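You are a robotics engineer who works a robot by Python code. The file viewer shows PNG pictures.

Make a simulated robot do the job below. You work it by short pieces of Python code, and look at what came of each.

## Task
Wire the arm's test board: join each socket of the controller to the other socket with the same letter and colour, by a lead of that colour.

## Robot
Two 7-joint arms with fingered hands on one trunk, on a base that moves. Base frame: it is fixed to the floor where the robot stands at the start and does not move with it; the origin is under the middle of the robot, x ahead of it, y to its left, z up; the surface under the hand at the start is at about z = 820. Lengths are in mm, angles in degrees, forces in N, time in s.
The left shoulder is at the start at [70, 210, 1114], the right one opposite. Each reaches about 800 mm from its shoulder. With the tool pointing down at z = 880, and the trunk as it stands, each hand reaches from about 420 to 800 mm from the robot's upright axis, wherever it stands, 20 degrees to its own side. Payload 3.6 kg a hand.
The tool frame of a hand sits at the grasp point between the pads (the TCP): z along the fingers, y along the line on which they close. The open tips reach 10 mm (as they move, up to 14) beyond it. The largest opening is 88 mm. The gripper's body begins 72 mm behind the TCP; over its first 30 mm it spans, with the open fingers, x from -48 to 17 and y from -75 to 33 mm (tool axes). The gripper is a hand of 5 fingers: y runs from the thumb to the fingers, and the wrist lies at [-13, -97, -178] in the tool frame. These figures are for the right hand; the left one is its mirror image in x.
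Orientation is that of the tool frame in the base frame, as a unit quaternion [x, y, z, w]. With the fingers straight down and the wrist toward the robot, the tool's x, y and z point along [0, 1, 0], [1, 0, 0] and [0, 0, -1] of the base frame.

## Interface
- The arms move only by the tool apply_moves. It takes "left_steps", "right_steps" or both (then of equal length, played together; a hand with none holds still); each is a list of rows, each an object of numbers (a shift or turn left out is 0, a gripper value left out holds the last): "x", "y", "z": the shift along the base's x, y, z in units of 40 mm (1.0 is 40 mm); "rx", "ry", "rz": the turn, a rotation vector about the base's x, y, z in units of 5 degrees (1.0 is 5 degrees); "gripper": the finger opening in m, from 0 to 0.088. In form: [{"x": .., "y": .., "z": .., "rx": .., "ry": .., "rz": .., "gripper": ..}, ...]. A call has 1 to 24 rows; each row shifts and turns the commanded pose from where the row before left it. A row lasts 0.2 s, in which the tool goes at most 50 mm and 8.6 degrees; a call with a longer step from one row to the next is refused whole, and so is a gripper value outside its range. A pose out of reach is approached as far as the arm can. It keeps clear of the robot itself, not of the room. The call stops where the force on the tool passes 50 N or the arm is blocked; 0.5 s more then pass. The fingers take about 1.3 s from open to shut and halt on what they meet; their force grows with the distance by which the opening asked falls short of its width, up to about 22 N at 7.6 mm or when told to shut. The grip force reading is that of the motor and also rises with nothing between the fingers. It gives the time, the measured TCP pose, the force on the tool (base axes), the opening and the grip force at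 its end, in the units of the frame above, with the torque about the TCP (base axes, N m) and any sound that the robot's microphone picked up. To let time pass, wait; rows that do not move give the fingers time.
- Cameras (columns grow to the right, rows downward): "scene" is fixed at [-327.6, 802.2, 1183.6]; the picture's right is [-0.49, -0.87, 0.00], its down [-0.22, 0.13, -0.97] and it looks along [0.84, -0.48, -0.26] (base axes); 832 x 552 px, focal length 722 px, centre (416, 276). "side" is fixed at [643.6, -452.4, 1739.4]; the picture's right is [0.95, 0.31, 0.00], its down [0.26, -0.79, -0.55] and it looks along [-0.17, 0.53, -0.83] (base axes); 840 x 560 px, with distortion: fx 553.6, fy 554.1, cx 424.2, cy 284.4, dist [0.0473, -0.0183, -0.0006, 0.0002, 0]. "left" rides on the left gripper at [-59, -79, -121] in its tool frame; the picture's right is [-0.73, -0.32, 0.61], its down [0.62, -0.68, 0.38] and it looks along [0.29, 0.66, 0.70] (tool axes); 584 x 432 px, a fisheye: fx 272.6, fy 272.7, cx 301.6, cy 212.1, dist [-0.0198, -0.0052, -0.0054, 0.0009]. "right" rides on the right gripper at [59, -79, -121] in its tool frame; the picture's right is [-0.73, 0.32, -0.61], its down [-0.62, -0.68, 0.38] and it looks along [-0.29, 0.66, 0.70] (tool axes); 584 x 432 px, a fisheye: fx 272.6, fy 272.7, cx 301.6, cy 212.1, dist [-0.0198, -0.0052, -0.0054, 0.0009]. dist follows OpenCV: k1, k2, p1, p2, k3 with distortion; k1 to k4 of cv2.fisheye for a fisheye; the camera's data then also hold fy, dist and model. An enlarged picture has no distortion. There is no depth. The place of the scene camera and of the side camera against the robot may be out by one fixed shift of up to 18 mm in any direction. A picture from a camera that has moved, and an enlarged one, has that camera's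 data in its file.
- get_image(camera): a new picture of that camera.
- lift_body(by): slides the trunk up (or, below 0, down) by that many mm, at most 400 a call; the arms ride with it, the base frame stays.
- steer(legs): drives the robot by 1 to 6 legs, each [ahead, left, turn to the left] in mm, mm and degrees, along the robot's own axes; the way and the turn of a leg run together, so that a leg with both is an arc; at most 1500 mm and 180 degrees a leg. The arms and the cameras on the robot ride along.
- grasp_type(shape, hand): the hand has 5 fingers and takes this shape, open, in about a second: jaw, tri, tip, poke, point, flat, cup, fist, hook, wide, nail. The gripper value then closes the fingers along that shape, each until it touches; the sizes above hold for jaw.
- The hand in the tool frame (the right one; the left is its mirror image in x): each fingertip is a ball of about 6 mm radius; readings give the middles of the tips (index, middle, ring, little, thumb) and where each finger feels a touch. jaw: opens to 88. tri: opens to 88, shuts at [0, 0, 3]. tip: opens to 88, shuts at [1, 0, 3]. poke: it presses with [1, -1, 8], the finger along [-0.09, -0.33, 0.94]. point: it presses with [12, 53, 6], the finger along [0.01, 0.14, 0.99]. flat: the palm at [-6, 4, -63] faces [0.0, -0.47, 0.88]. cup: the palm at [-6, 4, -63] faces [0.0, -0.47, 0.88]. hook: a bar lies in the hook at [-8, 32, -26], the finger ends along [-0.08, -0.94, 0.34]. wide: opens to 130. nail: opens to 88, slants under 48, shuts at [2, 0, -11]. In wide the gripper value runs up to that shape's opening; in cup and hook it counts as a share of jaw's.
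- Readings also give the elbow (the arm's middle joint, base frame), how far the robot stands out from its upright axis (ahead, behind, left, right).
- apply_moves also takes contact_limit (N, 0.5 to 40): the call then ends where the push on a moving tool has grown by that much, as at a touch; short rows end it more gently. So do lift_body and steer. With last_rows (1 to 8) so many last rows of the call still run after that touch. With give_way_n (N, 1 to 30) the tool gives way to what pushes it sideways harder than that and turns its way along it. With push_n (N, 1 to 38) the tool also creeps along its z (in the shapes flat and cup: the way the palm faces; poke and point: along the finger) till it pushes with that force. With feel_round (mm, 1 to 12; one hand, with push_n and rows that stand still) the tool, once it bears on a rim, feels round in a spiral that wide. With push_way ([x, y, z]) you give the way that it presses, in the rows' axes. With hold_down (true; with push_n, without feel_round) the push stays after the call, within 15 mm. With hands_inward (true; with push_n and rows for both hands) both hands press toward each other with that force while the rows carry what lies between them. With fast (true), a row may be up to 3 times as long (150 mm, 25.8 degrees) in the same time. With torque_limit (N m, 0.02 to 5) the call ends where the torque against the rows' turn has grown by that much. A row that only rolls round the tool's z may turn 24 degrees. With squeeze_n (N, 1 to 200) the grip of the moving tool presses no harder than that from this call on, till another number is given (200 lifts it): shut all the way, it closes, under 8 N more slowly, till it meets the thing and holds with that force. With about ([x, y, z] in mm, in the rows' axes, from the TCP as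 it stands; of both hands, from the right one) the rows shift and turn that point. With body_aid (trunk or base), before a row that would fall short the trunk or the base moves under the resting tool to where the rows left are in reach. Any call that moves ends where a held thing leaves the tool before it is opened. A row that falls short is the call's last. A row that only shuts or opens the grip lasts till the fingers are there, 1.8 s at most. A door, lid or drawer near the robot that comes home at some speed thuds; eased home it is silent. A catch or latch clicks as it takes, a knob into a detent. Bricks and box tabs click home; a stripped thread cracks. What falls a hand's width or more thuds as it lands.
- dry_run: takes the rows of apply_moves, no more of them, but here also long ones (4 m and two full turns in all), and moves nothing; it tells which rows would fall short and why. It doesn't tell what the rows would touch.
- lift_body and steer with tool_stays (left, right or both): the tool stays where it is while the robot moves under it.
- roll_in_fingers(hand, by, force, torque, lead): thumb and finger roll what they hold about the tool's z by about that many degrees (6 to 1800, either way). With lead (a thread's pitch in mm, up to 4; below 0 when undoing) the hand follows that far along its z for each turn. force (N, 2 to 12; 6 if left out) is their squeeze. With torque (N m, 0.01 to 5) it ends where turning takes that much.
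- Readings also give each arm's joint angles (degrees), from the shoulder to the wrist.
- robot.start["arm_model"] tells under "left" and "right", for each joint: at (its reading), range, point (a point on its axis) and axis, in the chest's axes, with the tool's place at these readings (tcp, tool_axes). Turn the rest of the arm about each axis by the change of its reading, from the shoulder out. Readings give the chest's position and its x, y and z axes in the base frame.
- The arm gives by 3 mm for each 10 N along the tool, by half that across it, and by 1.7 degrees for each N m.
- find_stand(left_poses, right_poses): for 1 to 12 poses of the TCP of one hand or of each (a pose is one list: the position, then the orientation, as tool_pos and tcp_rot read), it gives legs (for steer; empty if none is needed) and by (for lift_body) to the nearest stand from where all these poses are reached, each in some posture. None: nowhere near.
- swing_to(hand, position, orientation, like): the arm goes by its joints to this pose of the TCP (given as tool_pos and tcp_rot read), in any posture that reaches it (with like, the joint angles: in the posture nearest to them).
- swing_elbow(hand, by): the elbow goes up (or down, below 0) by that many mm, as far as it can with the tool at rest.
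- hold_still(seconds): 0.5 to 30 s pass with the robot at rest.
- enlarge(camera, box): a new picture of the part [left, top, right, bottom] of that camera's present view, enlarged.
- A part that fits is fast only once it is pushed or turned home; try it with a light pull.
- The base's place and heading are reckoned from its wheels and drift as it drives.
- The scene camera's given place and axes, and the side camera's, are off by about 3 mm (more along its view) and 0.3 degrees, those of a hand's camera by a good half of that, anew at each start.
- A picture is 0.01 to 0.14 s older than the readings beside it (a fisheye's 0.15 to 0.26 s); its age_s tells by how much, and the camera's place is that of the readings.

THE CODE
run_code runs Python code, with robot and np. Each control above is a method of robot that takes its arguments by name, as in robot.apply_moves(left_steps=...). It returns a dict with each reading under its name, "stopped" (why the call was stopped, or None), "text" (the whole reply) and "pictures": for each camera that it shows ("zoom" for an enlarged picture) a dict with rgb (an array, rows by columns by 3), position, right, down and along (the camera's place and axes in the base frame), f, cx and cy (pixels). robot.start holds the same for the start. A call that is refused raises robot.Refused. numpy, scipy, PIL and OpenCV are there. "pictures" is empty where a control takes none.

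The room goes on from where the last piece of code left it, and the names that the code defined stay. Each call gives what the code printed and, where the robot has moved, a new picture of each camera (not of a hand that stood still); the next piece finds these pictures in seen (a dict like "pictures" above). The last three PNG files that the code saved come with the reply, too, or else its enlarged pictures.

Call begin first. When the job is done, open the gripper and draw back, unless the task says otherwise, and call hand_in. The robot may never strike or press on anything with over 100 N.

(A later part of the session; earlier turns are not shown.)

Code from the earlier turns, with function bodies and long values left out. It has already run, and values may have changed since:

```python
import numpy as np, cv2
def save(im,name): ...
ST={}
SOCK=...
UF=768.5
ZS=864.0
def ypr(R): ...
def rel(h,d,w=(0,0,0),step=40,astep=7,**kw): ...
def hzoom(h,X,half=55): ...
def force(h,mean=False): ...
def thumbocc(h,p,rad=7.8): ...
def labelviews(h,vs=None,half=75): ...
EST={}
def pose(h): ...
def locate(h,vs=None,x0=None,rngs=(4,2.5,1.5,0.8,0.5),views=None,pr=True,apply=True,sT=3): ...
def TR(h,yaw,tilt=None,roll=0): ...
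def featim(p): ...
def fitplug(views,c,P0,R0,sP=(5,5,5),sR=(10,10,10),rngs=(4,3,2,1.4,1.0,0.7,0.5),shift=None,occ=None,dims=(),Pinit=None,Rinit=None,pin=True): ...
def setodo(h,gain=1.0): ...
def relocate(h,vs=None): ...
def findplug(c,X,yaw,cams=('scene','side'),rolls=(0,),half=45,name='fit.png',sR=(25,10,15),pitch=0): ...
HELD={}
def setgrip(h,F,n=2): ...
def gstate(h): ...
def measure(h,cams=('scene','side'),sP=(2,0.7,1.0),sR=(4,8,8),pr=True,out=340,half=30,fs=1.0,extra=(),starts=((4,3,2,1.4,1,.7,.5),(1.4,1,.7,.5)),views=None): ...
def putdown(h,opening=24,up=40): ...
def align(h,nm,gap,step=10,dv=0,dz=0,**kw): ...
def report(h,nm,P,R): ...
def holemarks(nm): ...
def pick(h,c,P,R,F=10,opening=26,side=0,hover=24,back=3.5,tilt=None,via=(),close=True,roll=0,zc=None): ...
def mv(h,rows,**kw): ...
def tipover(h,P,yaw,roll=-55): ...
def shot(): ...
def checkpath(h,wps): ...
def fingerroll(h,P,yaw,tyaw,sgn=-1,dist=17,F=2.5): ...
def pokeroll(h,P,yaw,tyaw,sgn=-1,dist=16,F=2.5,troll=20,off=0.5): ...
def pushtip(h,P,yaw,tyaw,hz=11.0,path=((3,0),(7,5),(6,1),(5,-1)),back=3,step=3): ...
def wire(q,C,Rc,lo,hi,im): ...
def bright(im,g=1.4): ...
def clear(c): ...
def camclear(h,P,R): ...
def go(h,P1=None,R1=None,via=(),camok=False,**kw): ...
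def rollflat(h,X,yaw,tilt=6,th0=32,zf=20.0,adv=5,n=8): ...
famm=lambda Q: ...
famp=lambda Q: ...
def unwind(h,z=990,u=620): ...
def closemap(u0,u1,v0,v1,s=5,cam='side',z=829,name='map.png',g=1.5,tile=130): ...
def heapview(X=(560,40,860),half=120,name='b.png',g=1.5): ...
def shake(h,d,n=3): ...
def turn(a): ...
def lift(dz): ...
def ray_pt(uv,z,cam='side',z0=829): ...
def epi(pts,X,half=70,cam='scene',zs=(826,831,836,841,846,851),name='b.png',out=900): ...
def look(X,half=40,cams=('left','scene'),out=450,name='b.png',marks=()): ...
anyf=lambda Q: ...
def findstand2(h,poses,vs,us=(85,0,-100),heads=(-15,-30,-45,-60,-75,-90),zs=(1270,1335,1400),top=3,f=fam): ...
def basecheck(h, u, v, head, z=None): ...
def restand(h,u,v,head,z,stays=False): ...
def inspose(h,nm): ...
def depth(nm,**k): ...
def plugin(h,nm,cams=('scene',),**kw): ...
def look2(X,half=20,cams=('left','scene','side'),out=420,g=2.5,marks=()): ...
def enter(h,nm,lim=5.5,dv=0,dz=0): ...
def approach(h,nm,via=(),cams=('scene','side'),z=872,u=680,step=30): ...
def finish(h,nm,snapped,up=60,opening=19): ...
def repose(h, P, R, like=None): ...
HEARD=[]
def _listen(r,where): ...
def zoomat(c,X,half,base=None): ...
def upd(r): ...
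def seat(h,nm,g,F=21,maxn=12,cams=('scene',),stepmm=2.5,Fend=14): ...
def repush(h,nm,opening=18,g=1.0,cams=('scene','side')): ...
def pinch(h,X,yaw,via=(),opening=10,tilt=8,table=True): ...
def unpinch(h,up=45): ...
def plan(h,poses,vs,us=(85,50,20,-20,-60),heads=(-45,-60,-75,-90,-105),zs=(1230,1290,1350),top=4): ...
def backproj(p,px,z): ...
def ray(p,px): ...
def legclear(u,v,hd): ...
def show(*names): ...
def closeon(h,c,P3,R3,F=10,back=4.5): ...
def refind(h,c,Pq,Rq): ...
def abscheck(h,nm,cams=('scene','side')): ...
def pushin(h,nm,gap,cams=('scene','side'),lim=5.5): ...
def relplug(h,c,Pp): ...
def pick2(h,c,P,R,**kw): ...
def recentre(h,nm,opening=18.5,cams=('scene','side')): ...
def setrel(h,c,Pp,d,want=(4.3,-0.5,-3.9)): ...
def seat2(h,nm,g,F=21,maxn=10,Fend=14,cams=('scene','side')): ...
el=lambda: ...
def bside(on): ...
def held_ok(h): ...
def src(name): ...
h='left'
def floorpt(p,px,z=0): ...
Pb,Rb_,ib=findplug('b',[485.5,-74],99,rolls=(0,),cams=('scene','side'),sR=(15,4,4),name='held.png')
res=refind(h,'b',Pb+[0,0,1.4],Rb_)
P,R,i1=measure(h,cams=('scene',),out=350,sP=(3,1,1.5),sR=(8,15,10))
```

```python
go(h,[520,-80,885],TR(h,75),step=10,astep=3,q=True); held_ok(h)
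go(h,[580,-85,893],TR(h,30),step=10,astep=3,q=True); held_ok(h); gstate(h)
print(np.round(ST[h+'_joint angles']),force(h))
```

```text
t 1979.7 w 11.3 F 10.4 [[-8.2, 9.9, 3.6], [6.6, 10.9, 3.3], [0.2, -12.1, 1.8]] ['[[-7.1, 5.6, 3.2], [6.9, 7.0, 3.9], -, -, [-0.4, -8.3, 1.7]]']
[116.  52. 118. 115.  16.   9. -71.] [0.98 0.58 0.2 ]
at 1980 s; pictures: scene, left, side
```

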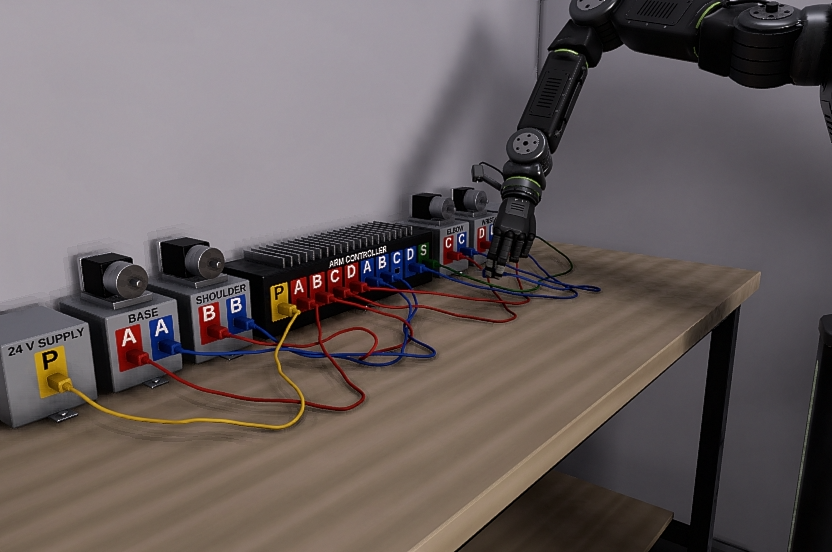

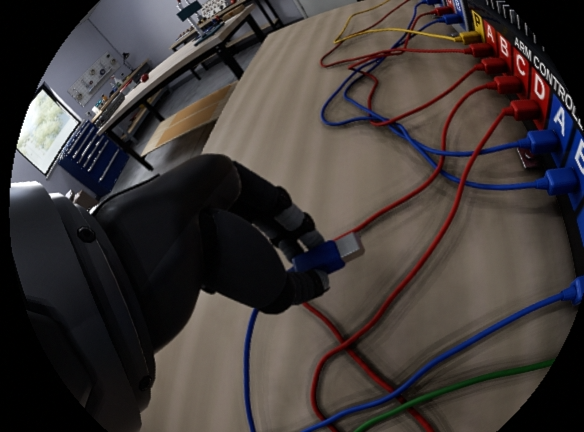

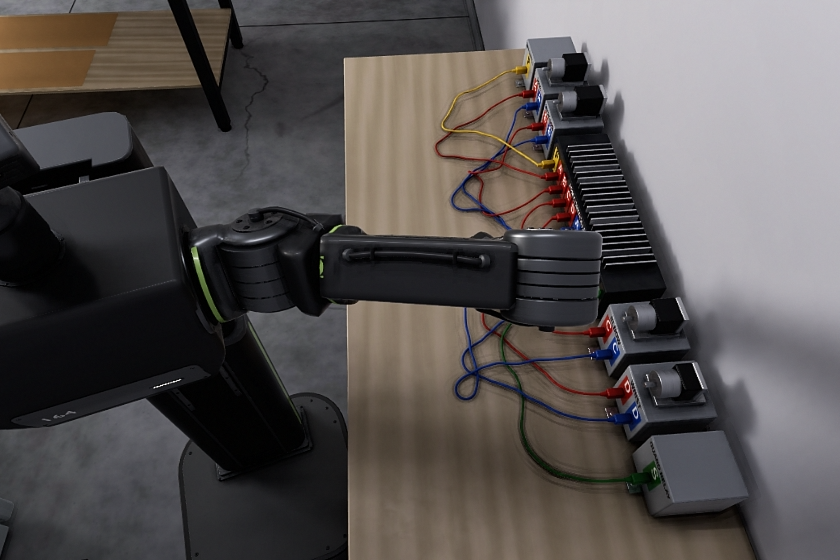

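```python
go(h,[660,-75,905],TR(h,0),step=10,astep=3,q=True); held_ok(h)
relocate(h)
approach(h,'cCb',z=890,step=10,cams=('scene',)); held_ok(h)
a=look2([UF,-74.7,ZS],half=30,cams=('left','scene'),out=350,g=1.8,marks=[np.array([UF,-74.7,ZS])]); save(a,'chk.png')
```

```text
locate [-0.08 -0.69 -0.13 -0.05  0.02  0.19] {'n': 133, 'tot': 328, 'med': 0.071, 'labs': ['cAb', 'cBb', 'cCb', 'cCr', 'cDb', 'cDr', 'cS', 'dCr'], 'sd': array([0.13, 0.14, 0.23, 0.11, 0.09, 0.05])}
locate [-0.89 -0.21  1.23  0.08 -0.11 -0.4 ] {'n': 134, 'tot': 293, 'med': 0.077, 'labs': ['cAb', 'cBb', 'cCb', 'cDb', 'cDr', 'cS', 'dCr'], 'sd': array([0.11, 0.11, 0.24, 0.13, 0.09, 0.05])}
held [683.7 -75.4 885.9] [-6.2  0.9 -2.2] | in hand [ 4.5 -0.6 -5.3] [-5.7  0.8 -2.4] [(0, 85, 37, 120), (1, 53, 27, 130)] sd [0.1 0.4 0.6 1.4 0.3 0.3] [ 1.4 -0.5]
locate [-0.55 -1.61 -2.54 -0.   -0.03 -0.06] {'n': 16, 'tot': 209, 'med': 0.206, 'labs': ['cAb', 'cBb', 'cCb', 'cCr', 'cS'], 'sd': array([0.41, 2.04, 1.88, 0.24, 0.23, 0.1 ])}
held [709.9 -74.9 863.9] [ 0.2 -0.3  1.7] | in hand [ 4.5 -0.5 -5.5] [-5.6  0.4 -0.7] [(0, 109, 58, 122), (1, 72, 43, 136)] sd [0.1 0.3 0.5 0.9 0.2 0.2] [ 1.5 -0.1]
   tip - socket [-31.88  -0.08  -0.28] ypr [ 0.2 -0.3  1.7]
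q [105  58 125  92   6   9 -77] F [-0.5 -0.2  0.2]
at 1986 s; pictures: scene, left, side, appr.png, chk.png
```

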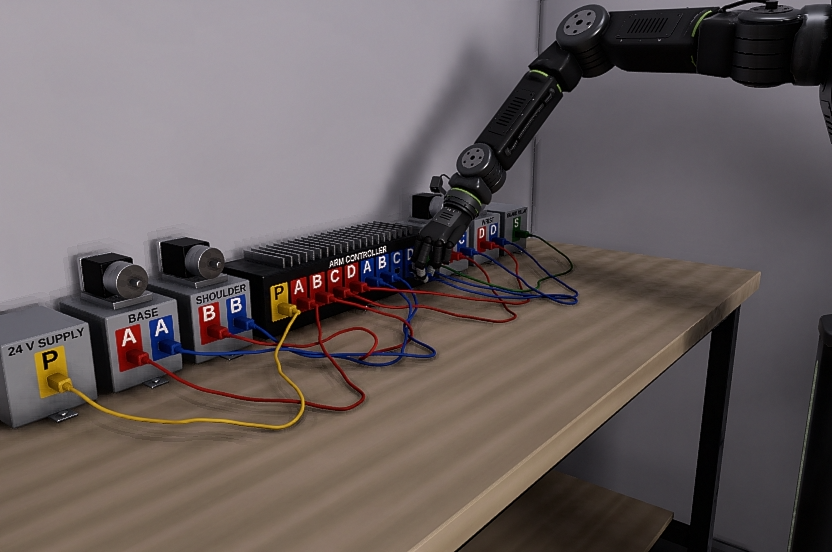

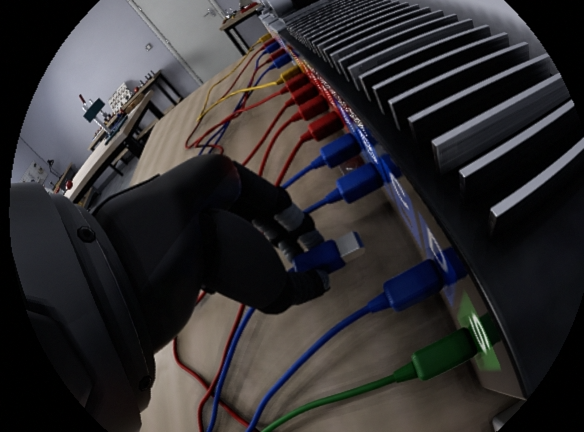

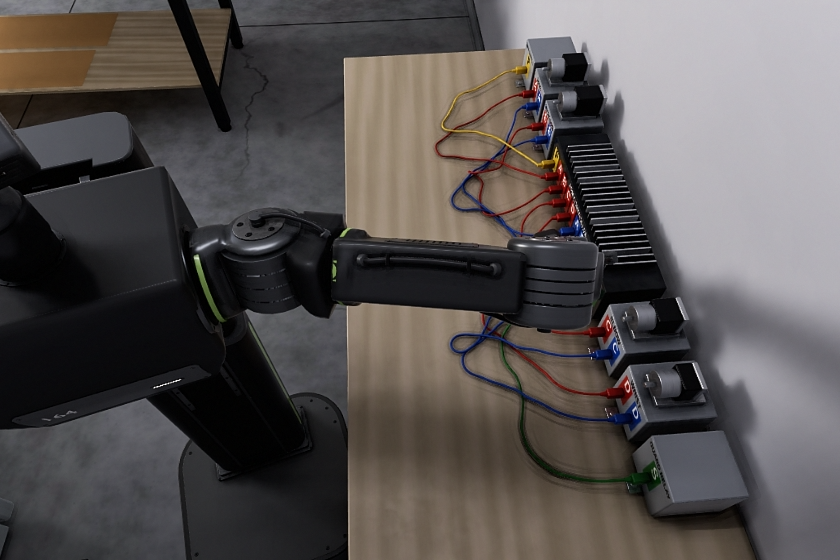

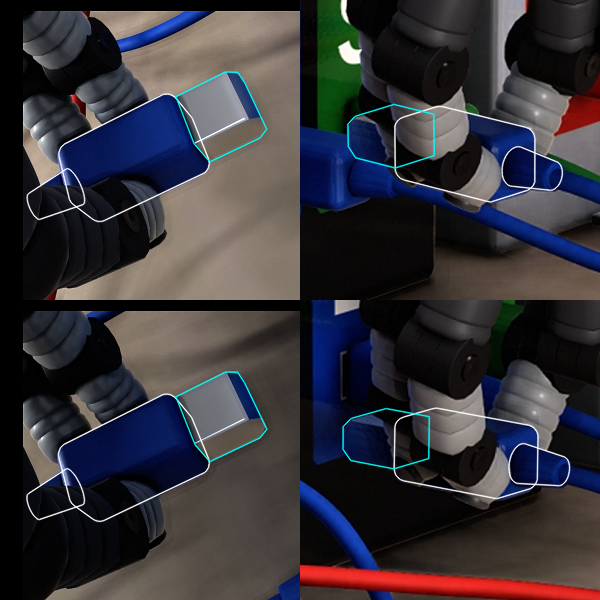

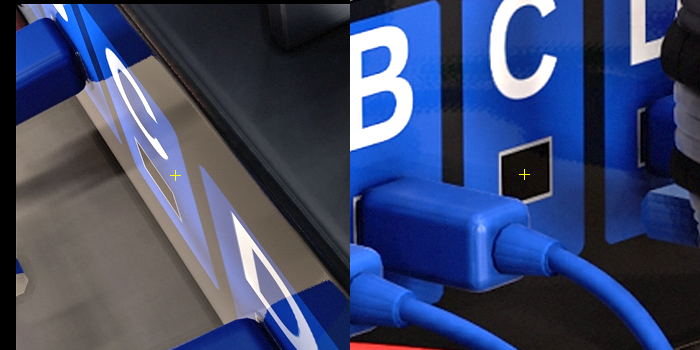

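```python
def multiloc(h,grid):
    views=labelviews(h,None); out=[]
    for x0 in grid:
        x,info,_=locate(h,x0=np.array(list(x0)+[0,0,0.]),rngs=(2.5,1.5,0.8,0.5),views=views,pr=False,apply=False,sT=4)
        if x is not None: out.append((info['n'],x,info))
    out.sort(key=lambda o:-o[0])
    for o in out[:5]: print(o[0],o[1].round(2),o[2]['sd'].round(2))
    return out[0],views
b,views=multiloc(h,[(du,dv,dz) for du in (1.5,3) for dv in (-2,0) for dz in (-1,1)])
save(np.zeros((10,10,3),np.uint8),'z.png')
```

```text
26 [ 2.46 -0.88 -3.67 -0.   -0.01  0.23] [0.1  0.69 1.23 0.24 0.22 0.08]
25 [ 2.46 -0.99 -3.8   0.01  0.01  0.24] [0.1  0.72 1.31 0.24 0.22 0.08]
24 [ 2.54 -0.34  0.25  0.01 -0.    0.13] [0.09 1.04 1.18 0.25 0.22 0.13]
22 [ 2.42 -0.38 -2.36  0.01 -0.01  0.18] [0.11 0.7  1.22 0.24 0.23 0.08]
20 [ 1.93 -3.99 -1.39  0.01  0.05  0.12] [0.48 2.05 1.88 0.25 0.23 0.16]
at 1986 s; pictures: z.png
```

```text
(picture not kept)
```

```python
EST[h][0]=EST[h][0]+np.array([2.45,-0.5,-0.4])
for k in ('cBb','cDb'):
    Pk=np.array([UF-0.5-13.7,SOCK[k][0],ZS]); p=hzoom(h,Pk,50)
    P3,R3,inf=fitplug([p],'b',Pk,np.eye(3),sP=(3,3,0.2),sR=(2,2,2),shift=[0.01],occ=[thumbocc(h,p)],rngs=(4,3,2,1.2,.7,.5))
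    print(k,(P3-Pk).round(2),ypr(R3).round(1),inf['n'])
P,R,i3=measure(h,cams=('scene',),out=350,extra=holemarks('cCb')); report(h,'cCb',P,R)
a=look2([UF,-74.7,ZS],half=30,cams=('left','scene'),out=350,g=1.8,marks=[np.array([UF,-74.7,ZS])]); save(np.vstack([i3['im'],a]),'chk.png')
```

```text
cBb [-0.19 -0.12  0.08] [ 0.  -0.1  0.3] [(0, 87, 0, 96)]
cDb [-0.2  -0.54  0.06] [ 0.6  0.3 -2.5] [(0, 81, 0, 92)]
held [712.3 -75.4 863.4] [ 0.1  0.  -0. ] | in hand [ 4.4 -0.4 -5.6] [-5.7  0.8 -2.4] [(0, 104, 56, 121), (1, 68, 37, 136)] sd [0.1 0.3 0.5 1.1 0.3 0.3] [-0.1 -0.2]
   tip - socket [-29.46  -0.61  -0.59] ypr [ 0.1  0.  -0. ]
at 1986 s; pictures: chk.png
```

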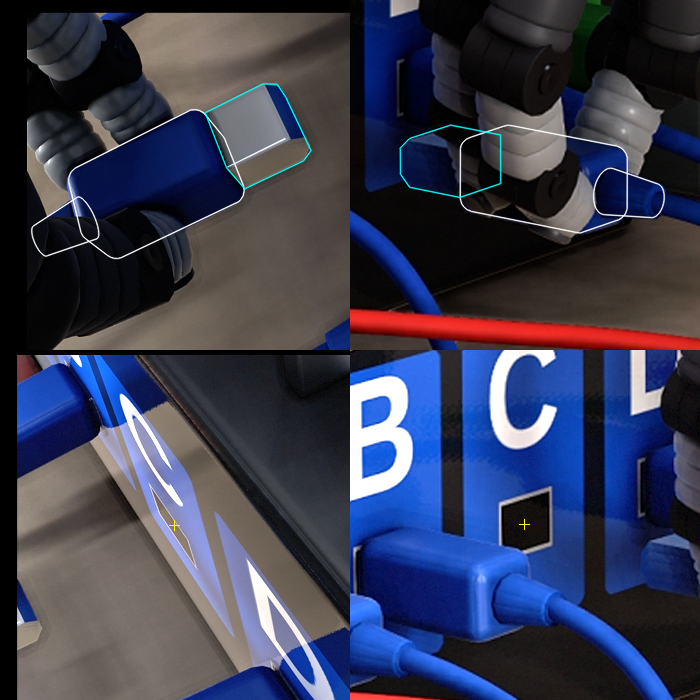

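```python
EST[h][0]=EST[h][0]+np.array([0.1,0.25,-0.15]); setodo(h); HELD[h]['ih0']=HELD[h]['ih']
align(h,'cCb',14,step=5,contact_limit=3,camok=True)
g=enter(h,'cCb'); print(g); gstate(h)
```

```text
tip - socket [-3.06 -0.02  0.25] ypr [ 0.   0.3 -1.5]
STOPPED: stopped in row 19 (left hand): touch
moved [9.8 1.4 1. ] F [-2.2  0.  -0.2]
cCb gap 6.61 off [-0.   0.1] [ 0.2 -0.1 -0.6] [(0, 27, 0, 81)]  6.605163818289611
t 1992.2 w 10.3 F 10.4 [[-7.5, 10.1, 4.1], [7.1, 12.2, 2.9], [1.0, -11.4, 2.6]] ['[[-8.2, 6.2, 4.0], [6.8, 8.0, 2.6], -, -, [0.5, -7.3, 1.9]]']
at 1992 s; pictures: scene, left, side, held.png
```

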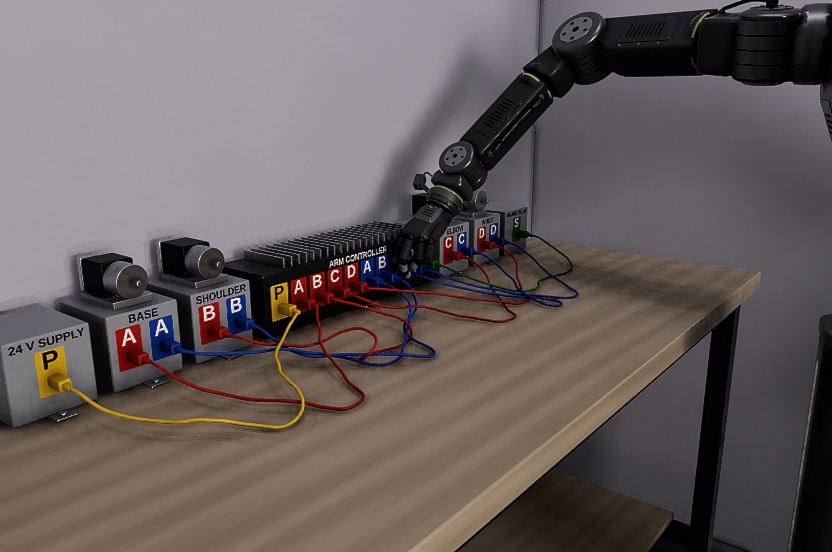

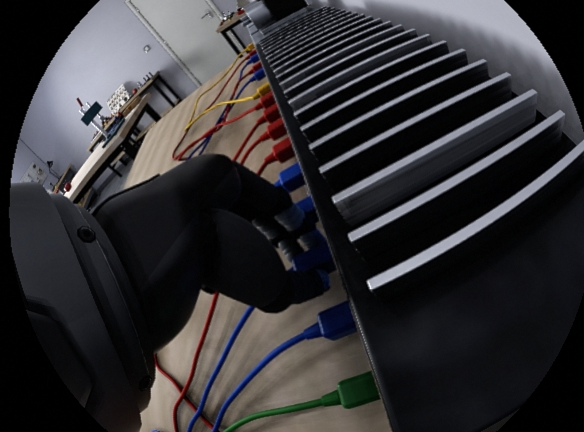

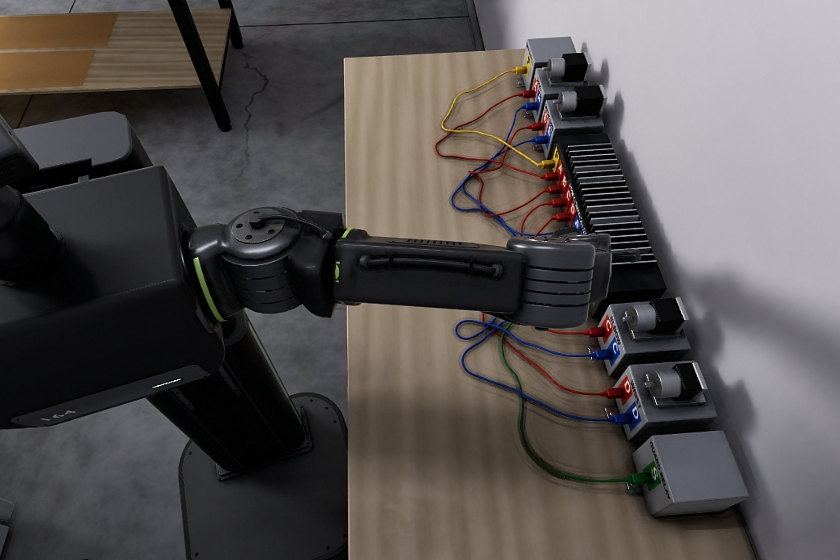

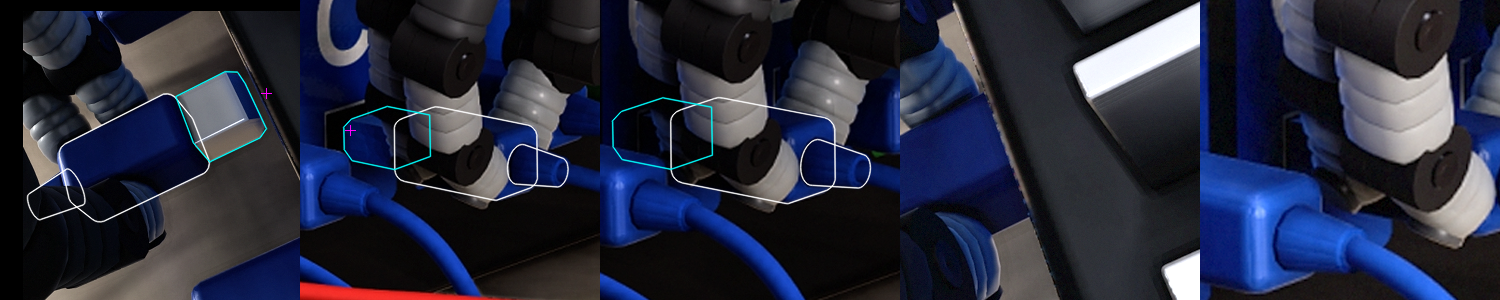

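```python
g,sn=seat2(h,'cCb',g,cams=('scene',),Fend=15); print(g,sn,HEARD[-2:]); gstate(h); print(force(h))
```

```text
cCb gap 6.92 off [ 0. -0.] [-0.2  0.8 -0.5] [(0, 29, 0, 81)]     F [-5.4  1.1 -0.5]
cCb gap 6.79 off [-0.1  0.2] [ 0.6 -1.4 -0.3] [(0, 27, 0, 82)]     F [-4.1 -1.6 -0.7]
cCb gap 6.56 off [-0.1  0.2] [ 0.3 -0.7 -0.4] [(0, 24, 0, 81)]     F [-6.3 -1.   1.3]
cCb gap 6.11 off [-0.1  0.2] [ 0.4 -1.  -0.5] [(0, 27, 0, 82)]     F [-8.7 -1.2  0.6]
cCb gap 5.35 off [-0.1  0.4] [ 0.7 -2.1 -0.2] [(0, 25, 0, 84)]     F [-11.6  -1.3   0.3]
  >> heard: snap
cCb gap 1.29 off [-0.1  0.3] [ 0.3 -1.3 -0.4] [(0, 21, 0, 82)]     F [-8.9  1.3 -0.2]
cCb gap 0.75 off [-0.1  0.2] [ 0.3 -0.9 -0.8] [(0, 22, 0, 80)]     F [-12.4  -0.    0.4]
cCb gap 1.61 off [-0.1  0.4] [ 0.2 -0.5 -0.7] [(0, 30, 0, 81)]     F [-11.7  -1.    0.8]
cCb gap 1.46 off [-0.2  0.5] [ 0.2 -0.7 -0.7] [(0, 31, 0, 82)]     F [-14.4  -0.6  -1. ]
cCb gap 1.38 off [-0.2  0.5] [ 0.1 -0.7 -0.7] [(0, 31, 0, 82)]     F [-18.1   0.4  -1.2]
1.3849190951964374 True [(1909.0, 'move', 'heard: snap'), (1999.5, 'move', 'heard: snap')]
t 2003.8 w 8.9 F 20.9 [[-7.0, 9.0, 3.7], [8.8, 11.0, 3.9], [1.0, -11.6, 2.1]] ['[[-7.2, 6.4, 2.6], [8.1, 7.6, 3.6], -, -, [0.1, -7.8, 2.6]]']
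[-18.13   0.41  -1.2 ]
at 2004 s; pictures: scene, left, side, seat.png
```

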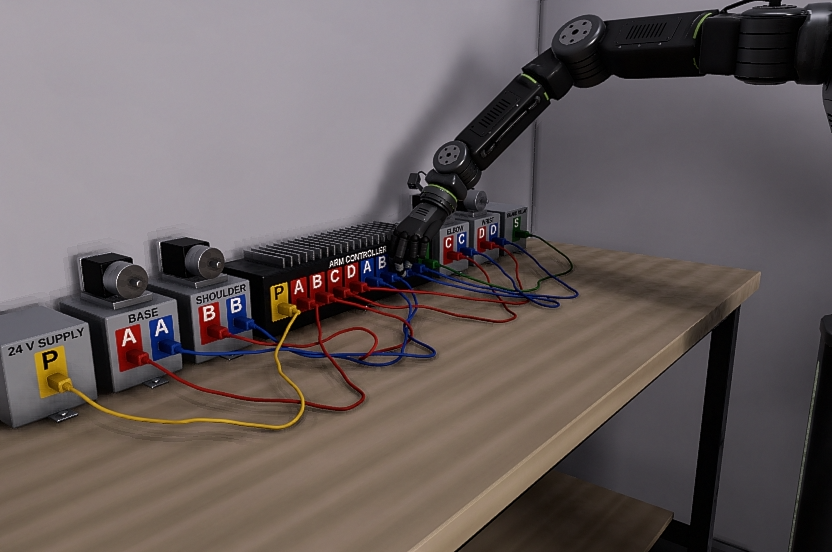

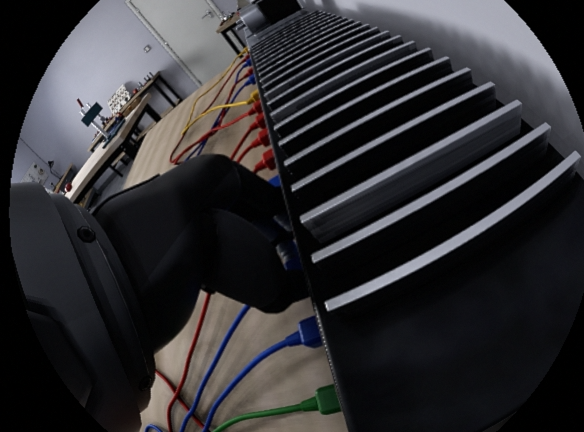

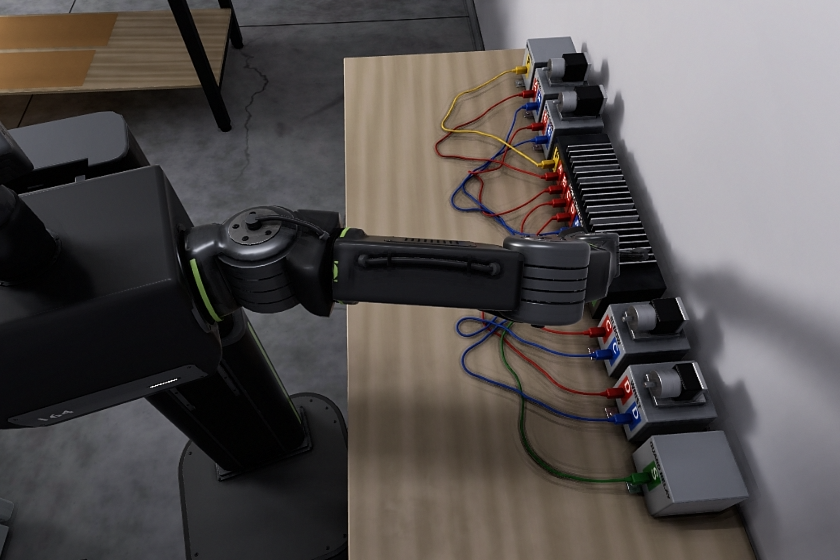

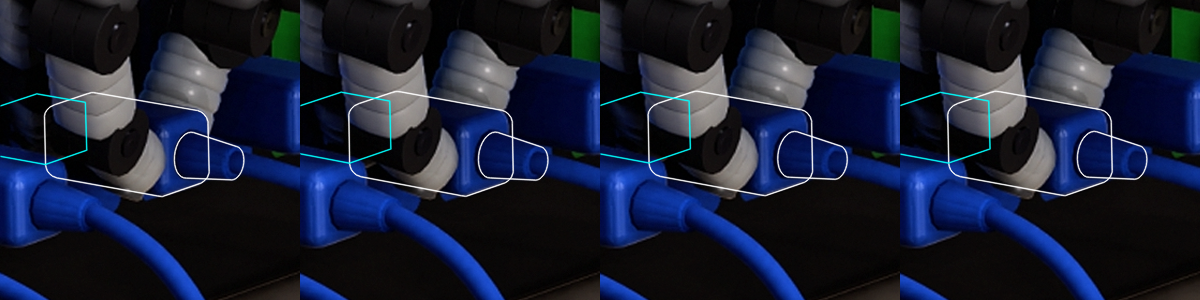

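```python
g=finish(h,'cCb',sn); print(g,pose(h)[0])
go(h,[655,-75,925],TR(h,0),step=20,q=True); relocate(h)
g,im=depth('cCb',cams=('scene',),g0=(0,1.5,3),out=400); print()
for k in ('cBb','cCb','cDb'):
    Pk=np.array([UF-0.5-13.7,SOCK[k][0],ZS]); p=hzoom(h,Pk,50)
    P3,R3,inf=fitplug([p],'b',Pk,np.eye(3),sP=(3,1,0.2),sR=(2,2,2),shift=[0.01],occ=[thumbocc(h,p)],rngs=(4,3,2,1.2,.7,.5))
    print(k,(P3-Pk).round(2),ypr(R3).round(1),inf['n'])
a=look2([UF-10,-74.7,ZS],half=60,cams=('left','scene'),out=500,g=1.8); save(a,'chk.png'); save(im,'done.png')
```

```text
cCb gap 1.01 off [ 0.  -0.1] [ 0.  -0.  -0.1] [(0, 20, 0, 82)]
1.01289103261729 [694.57 -74.86 933.5 ]
locate [ 2.57 -1.81 -2.07  0.21 -0.05  0.01] {'n': 128, 'tot': 354, 'med': 0.103, 'labs': ['cAb', 'cBb', 'cCb', 'cCr', 'cDb', 'cDr', 'cS', 'dCr'], 'sd': array([0.12, 0.15, 0.21, 0.1 , 0.1 , 0.03])}
cCb gap 1.02 off [ 0.  -0.1] [-0.   0.  -0.1] [(0, 20, 0, 82)]  
cBb [-0.15  0.41  0.05] [-1.2 -0.8 -1.1] [(0, 53, 0, 93)]
cCb [ 0.13 -0.16  0.03] [ 0.6  0.  -1.7] [(0, 68, 0, 91)]
cDb [ 0.2  -0.42  0.03] [ 0.7  0.1 -2.4] [(0, 70, 0, 89)]
at 2013 s; pictures: scene, left, side, chk.png, done.png
```

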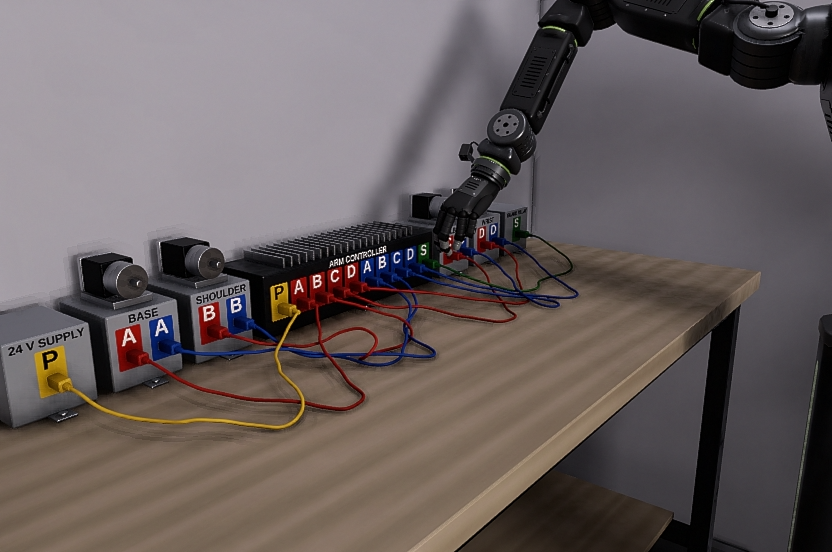

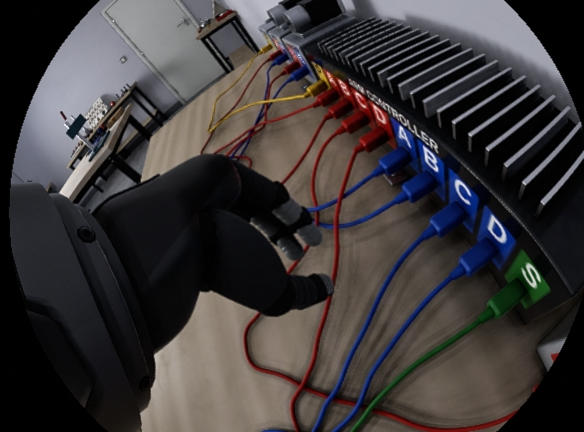

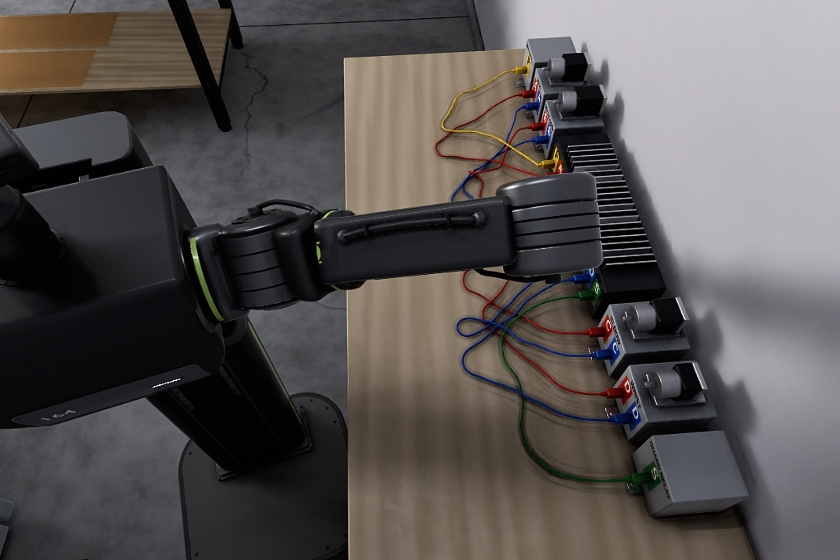

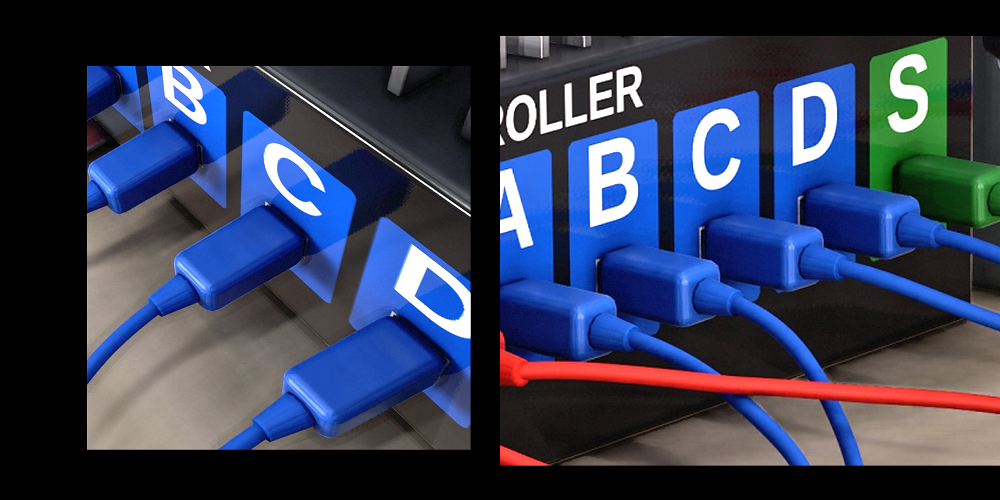

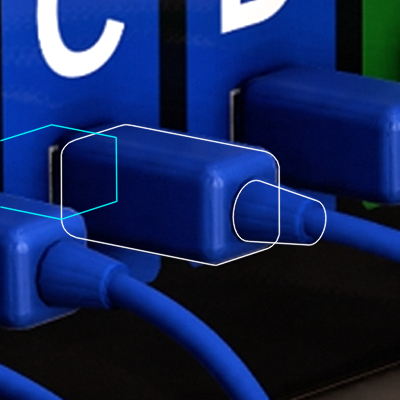

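```python
go(h,[560,-75,1000],TR(h,15),step=25,q=True)
restand(h,-160,-200,-85,1290)
print(pose(h)[0],np.round(ST[h+'_joint angles']))
robot.hold_still(seconds=3)
order=['dP','dAr','dAb','dBr','dBb','cP','cAr','cBr','cCr','cDr','cAb','cBb','cCb','cDb','cS','dCr','dCb','dDr','dDb','dS']
ims={}
for k in order:
    g,im=depth(k,cams=('scene','side'),g0=(0,1.5,3),out=200); ims[k]=im
rows=[np.hstack([ims[k] for k in order[i:i+4]]) for i in range(0,20,4)]
save(np.vstack(rows),'all.png')
```

```text
trunk None 1288.0
drive None [-158.3 -198.5  -85. ]
stand [-158. -199.  -85. 1291.] hand [ 384.  -87. 1062.]
[ 384.24  -86.63 1061.74] [143.  40.  90. 132.   8.  -2. -91.]
dP gap 0.56 off [-0.2 -0.1] [ 1.1  0.7 -8.5] [(0, 12, 0, 73), (1, 61, 0, 95)]
dAr gap 0.8 off [-0.2  0.1] [1.2 0.2 1.5] [(0, 18, 0, 80), (1, 69, 0, 102)]
dAb gap 0.64 off [-0.4  0. ] [1.6 0.3 0.5] [(0, 22, 0, 68), (1, 75, 0, 90)]
dBr gap 0.76 off [-0.4 -0.1] [ 1.4  0.4 -1.2] [(0, 21, 0, 84), (1, 67, 0, 102)]
dBb gap 0.56 off [-0.2  0.1] [ 0.9  0.3 -0.2] [(0, 22, 0, 70), (1, 75, 0, 89)]
cP gap 0.8 off [-0.3  0.2] [ 2.1  0.3 -4.1] [(0, 30, 0, 84), (1, 45, 0, 97)]
cAr gap 0.58 off [0.3 0.1] [-0.8  0.4 -0.4] [(0, 12, 0, 88), (1, 73, 0, 102)]
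cBr gap 0.69 off [ 0.1 -0. ] [ 0.4  0.1 -0.4] [(0, 15, 0, 88), (1, 50, 0, 102)]
cCr gap 1.26 off [0.6 0.2] [-2.  -0.3 -7.7] [(0, 7, 0, 87), (1, 48, 0, 104)]
cDr gap 0.57 off [-0.   0.2] [ 0.2  0.3 -6.9] [(0, 38, 0, 90), (1, 48, 0, 102)]
cAb gap 0.85 off [ 0.2 -0.1] [-0.1  0.9 -0.2] [(0, 19, 0, 80), (1, 60, 0, 90)]
cBb gap 0.89 off [ 0.6 -0. ] [-1.2  0.4 -0.8] [(0, 16, 0, 80), (1, 44, 0, 90)]
cCb gap 0.61 off [ 0.  -0.1] [ 0.1  0.2 -0.3] [(0, 19, 0, 81), (1, 49, 0, 91)]
cDb gap 0.64 off [-0.1 -0. ] [ 0.8  0.5 -1.4] [(0, 28, 0, 81), (1, 54, 0, 91)]
cS gap 0.47 off [0.1 0.3] [-0.   0.1 -5.3] [(0, 50, 0, 96), (1, 72, 0, 105)]
dCr gap 0.56 off [0.1 0.1] [-0.2  0.1 -4.6] [(0, 56, 0, 96), (1, 67, 0, 102)]
dCb gap 0.47 off [0.1 0.2] [-0.5 -0.  -1.9] [(0, 57, 0, 85), (1, 68, 0, 90)]
dDr gap 0.5 off [0.1 0.1] [-0.   0.  -4.5] [(0, 51, 0, 97), (1, 66, 0, 101)]
dDb gap 0.46 off [0.1 0.2] [-0.2  0.2 -1.3] [(0, 50, 0, 86), (1, 63, 0, 89)]
dS gap 0.57 off [-0.1  0. ] [ 0.8  0.4 -4.3] [(0, 65, 0, 100), (1, 61, 0, 103)]
at 2021 s; pictures: scene, right, left, side, all.png
```

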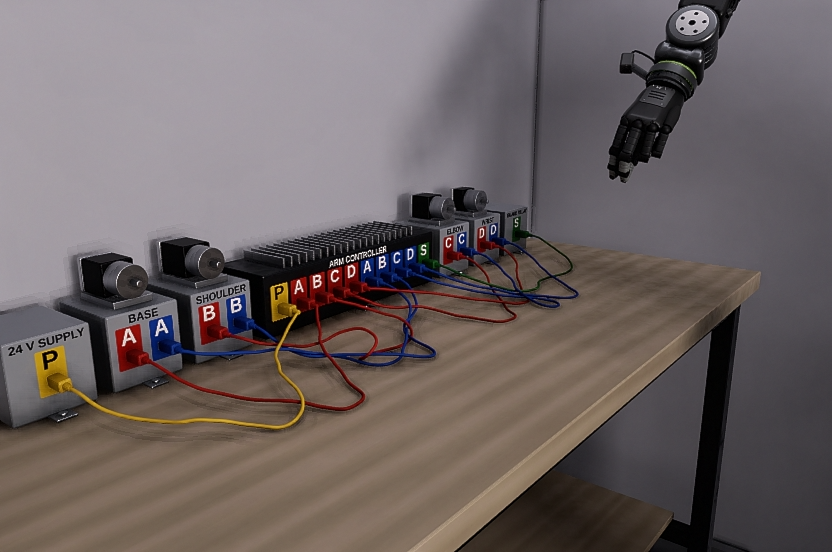

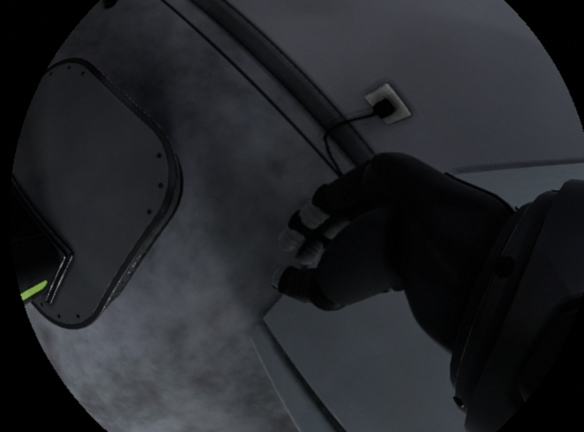

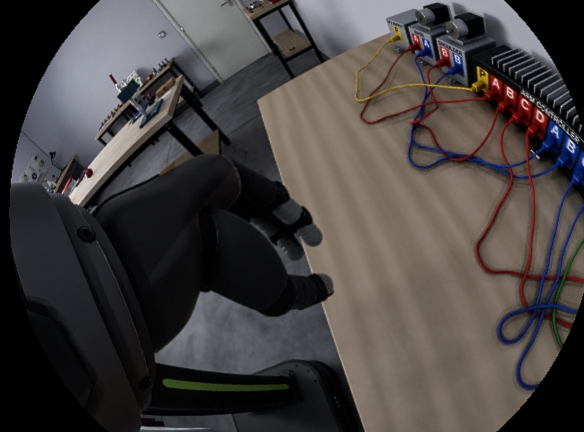

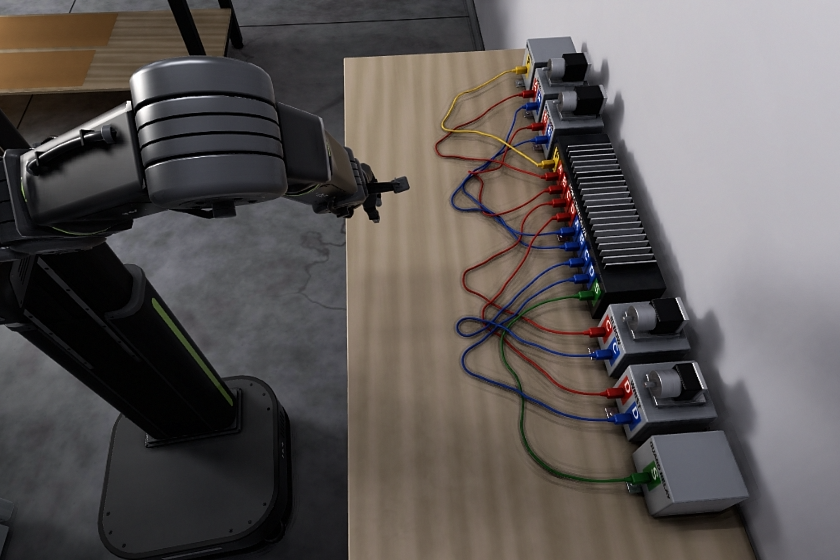

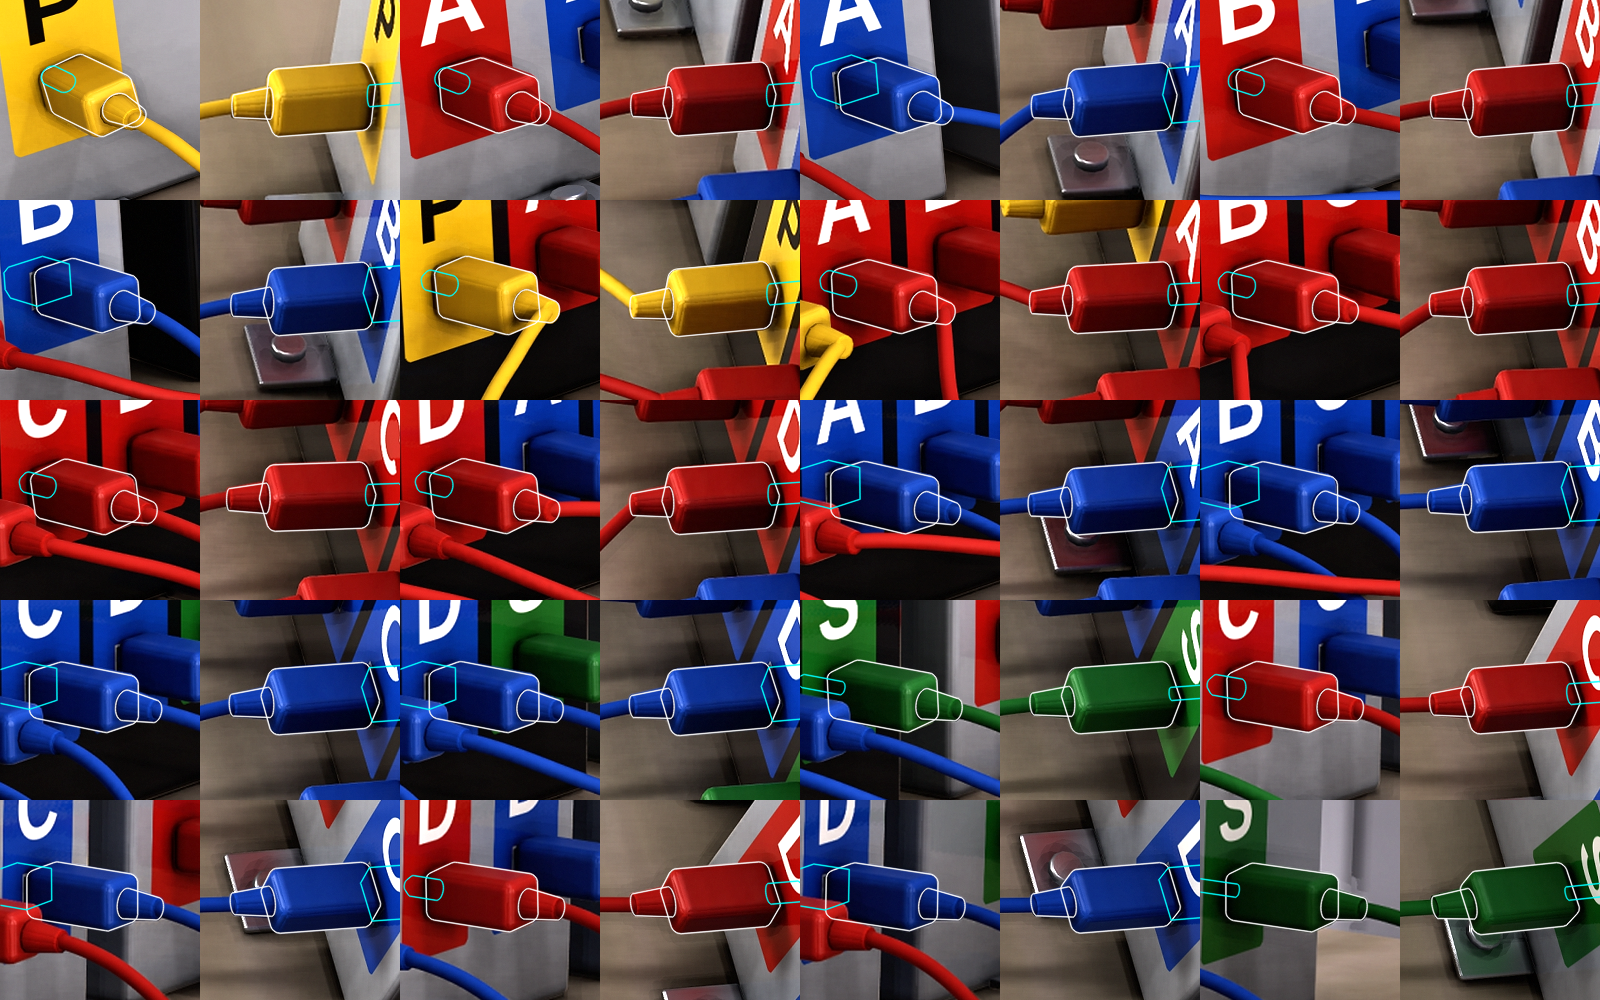

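```python
for k in ['cAr','cBr','cCr','cDr','cAb','cBb','cCb','cDb']:
    g,im=depth(k,cams=('side',),g0=(0,1.5,3),out=200); print()
closemap(715,790,-175,215,s=4,z=864,name='row.png')
closemap(490,790,-30,590,s=2.3,z=832,name='left.png')
closemap(470,790,-500,130,s=2.3,z=832,name='right.png')
```

```text
cAr gap 0.6 off [0.2 0.3] [-0.3 -0.2  0.7] [(0, 75, 0, 103)]  
cBr gap 0.54 off [0.  0.1] [ 0.1  0.1 -1.1] [(0, 54, 0, 102)]  
cCr gap 1.32 off [0.5 0.5] [-1.2 -1.  -1.9] [(0, 51, 0, 102)]  
cDr gap 0.52 off [0.1 0.1] [-0.1 -0.1 -2.4] [(0, 52, 0, 103)]  
cAb gap 0.88 off [0.1 0.1] [ 0.3  0.2 -0.3] [(0, 65, 0, 90)]  
cBb gap 0.96 off [0.4 0.3] [-0.6 -0.4 -0.2] [(0, 45, 0, 90)]  
cCb gap 0.52 off [0. 0.] [ 0.1  0.  -0.5] [(0, 50, 0, 91)]  
cDb gap 0.52 off [-0.1 -0. ] [-0.  -0.  -0.8] [(0, 53, 0, 90)]
at 2021 s; pictures: row.png, left.png, right.png
```

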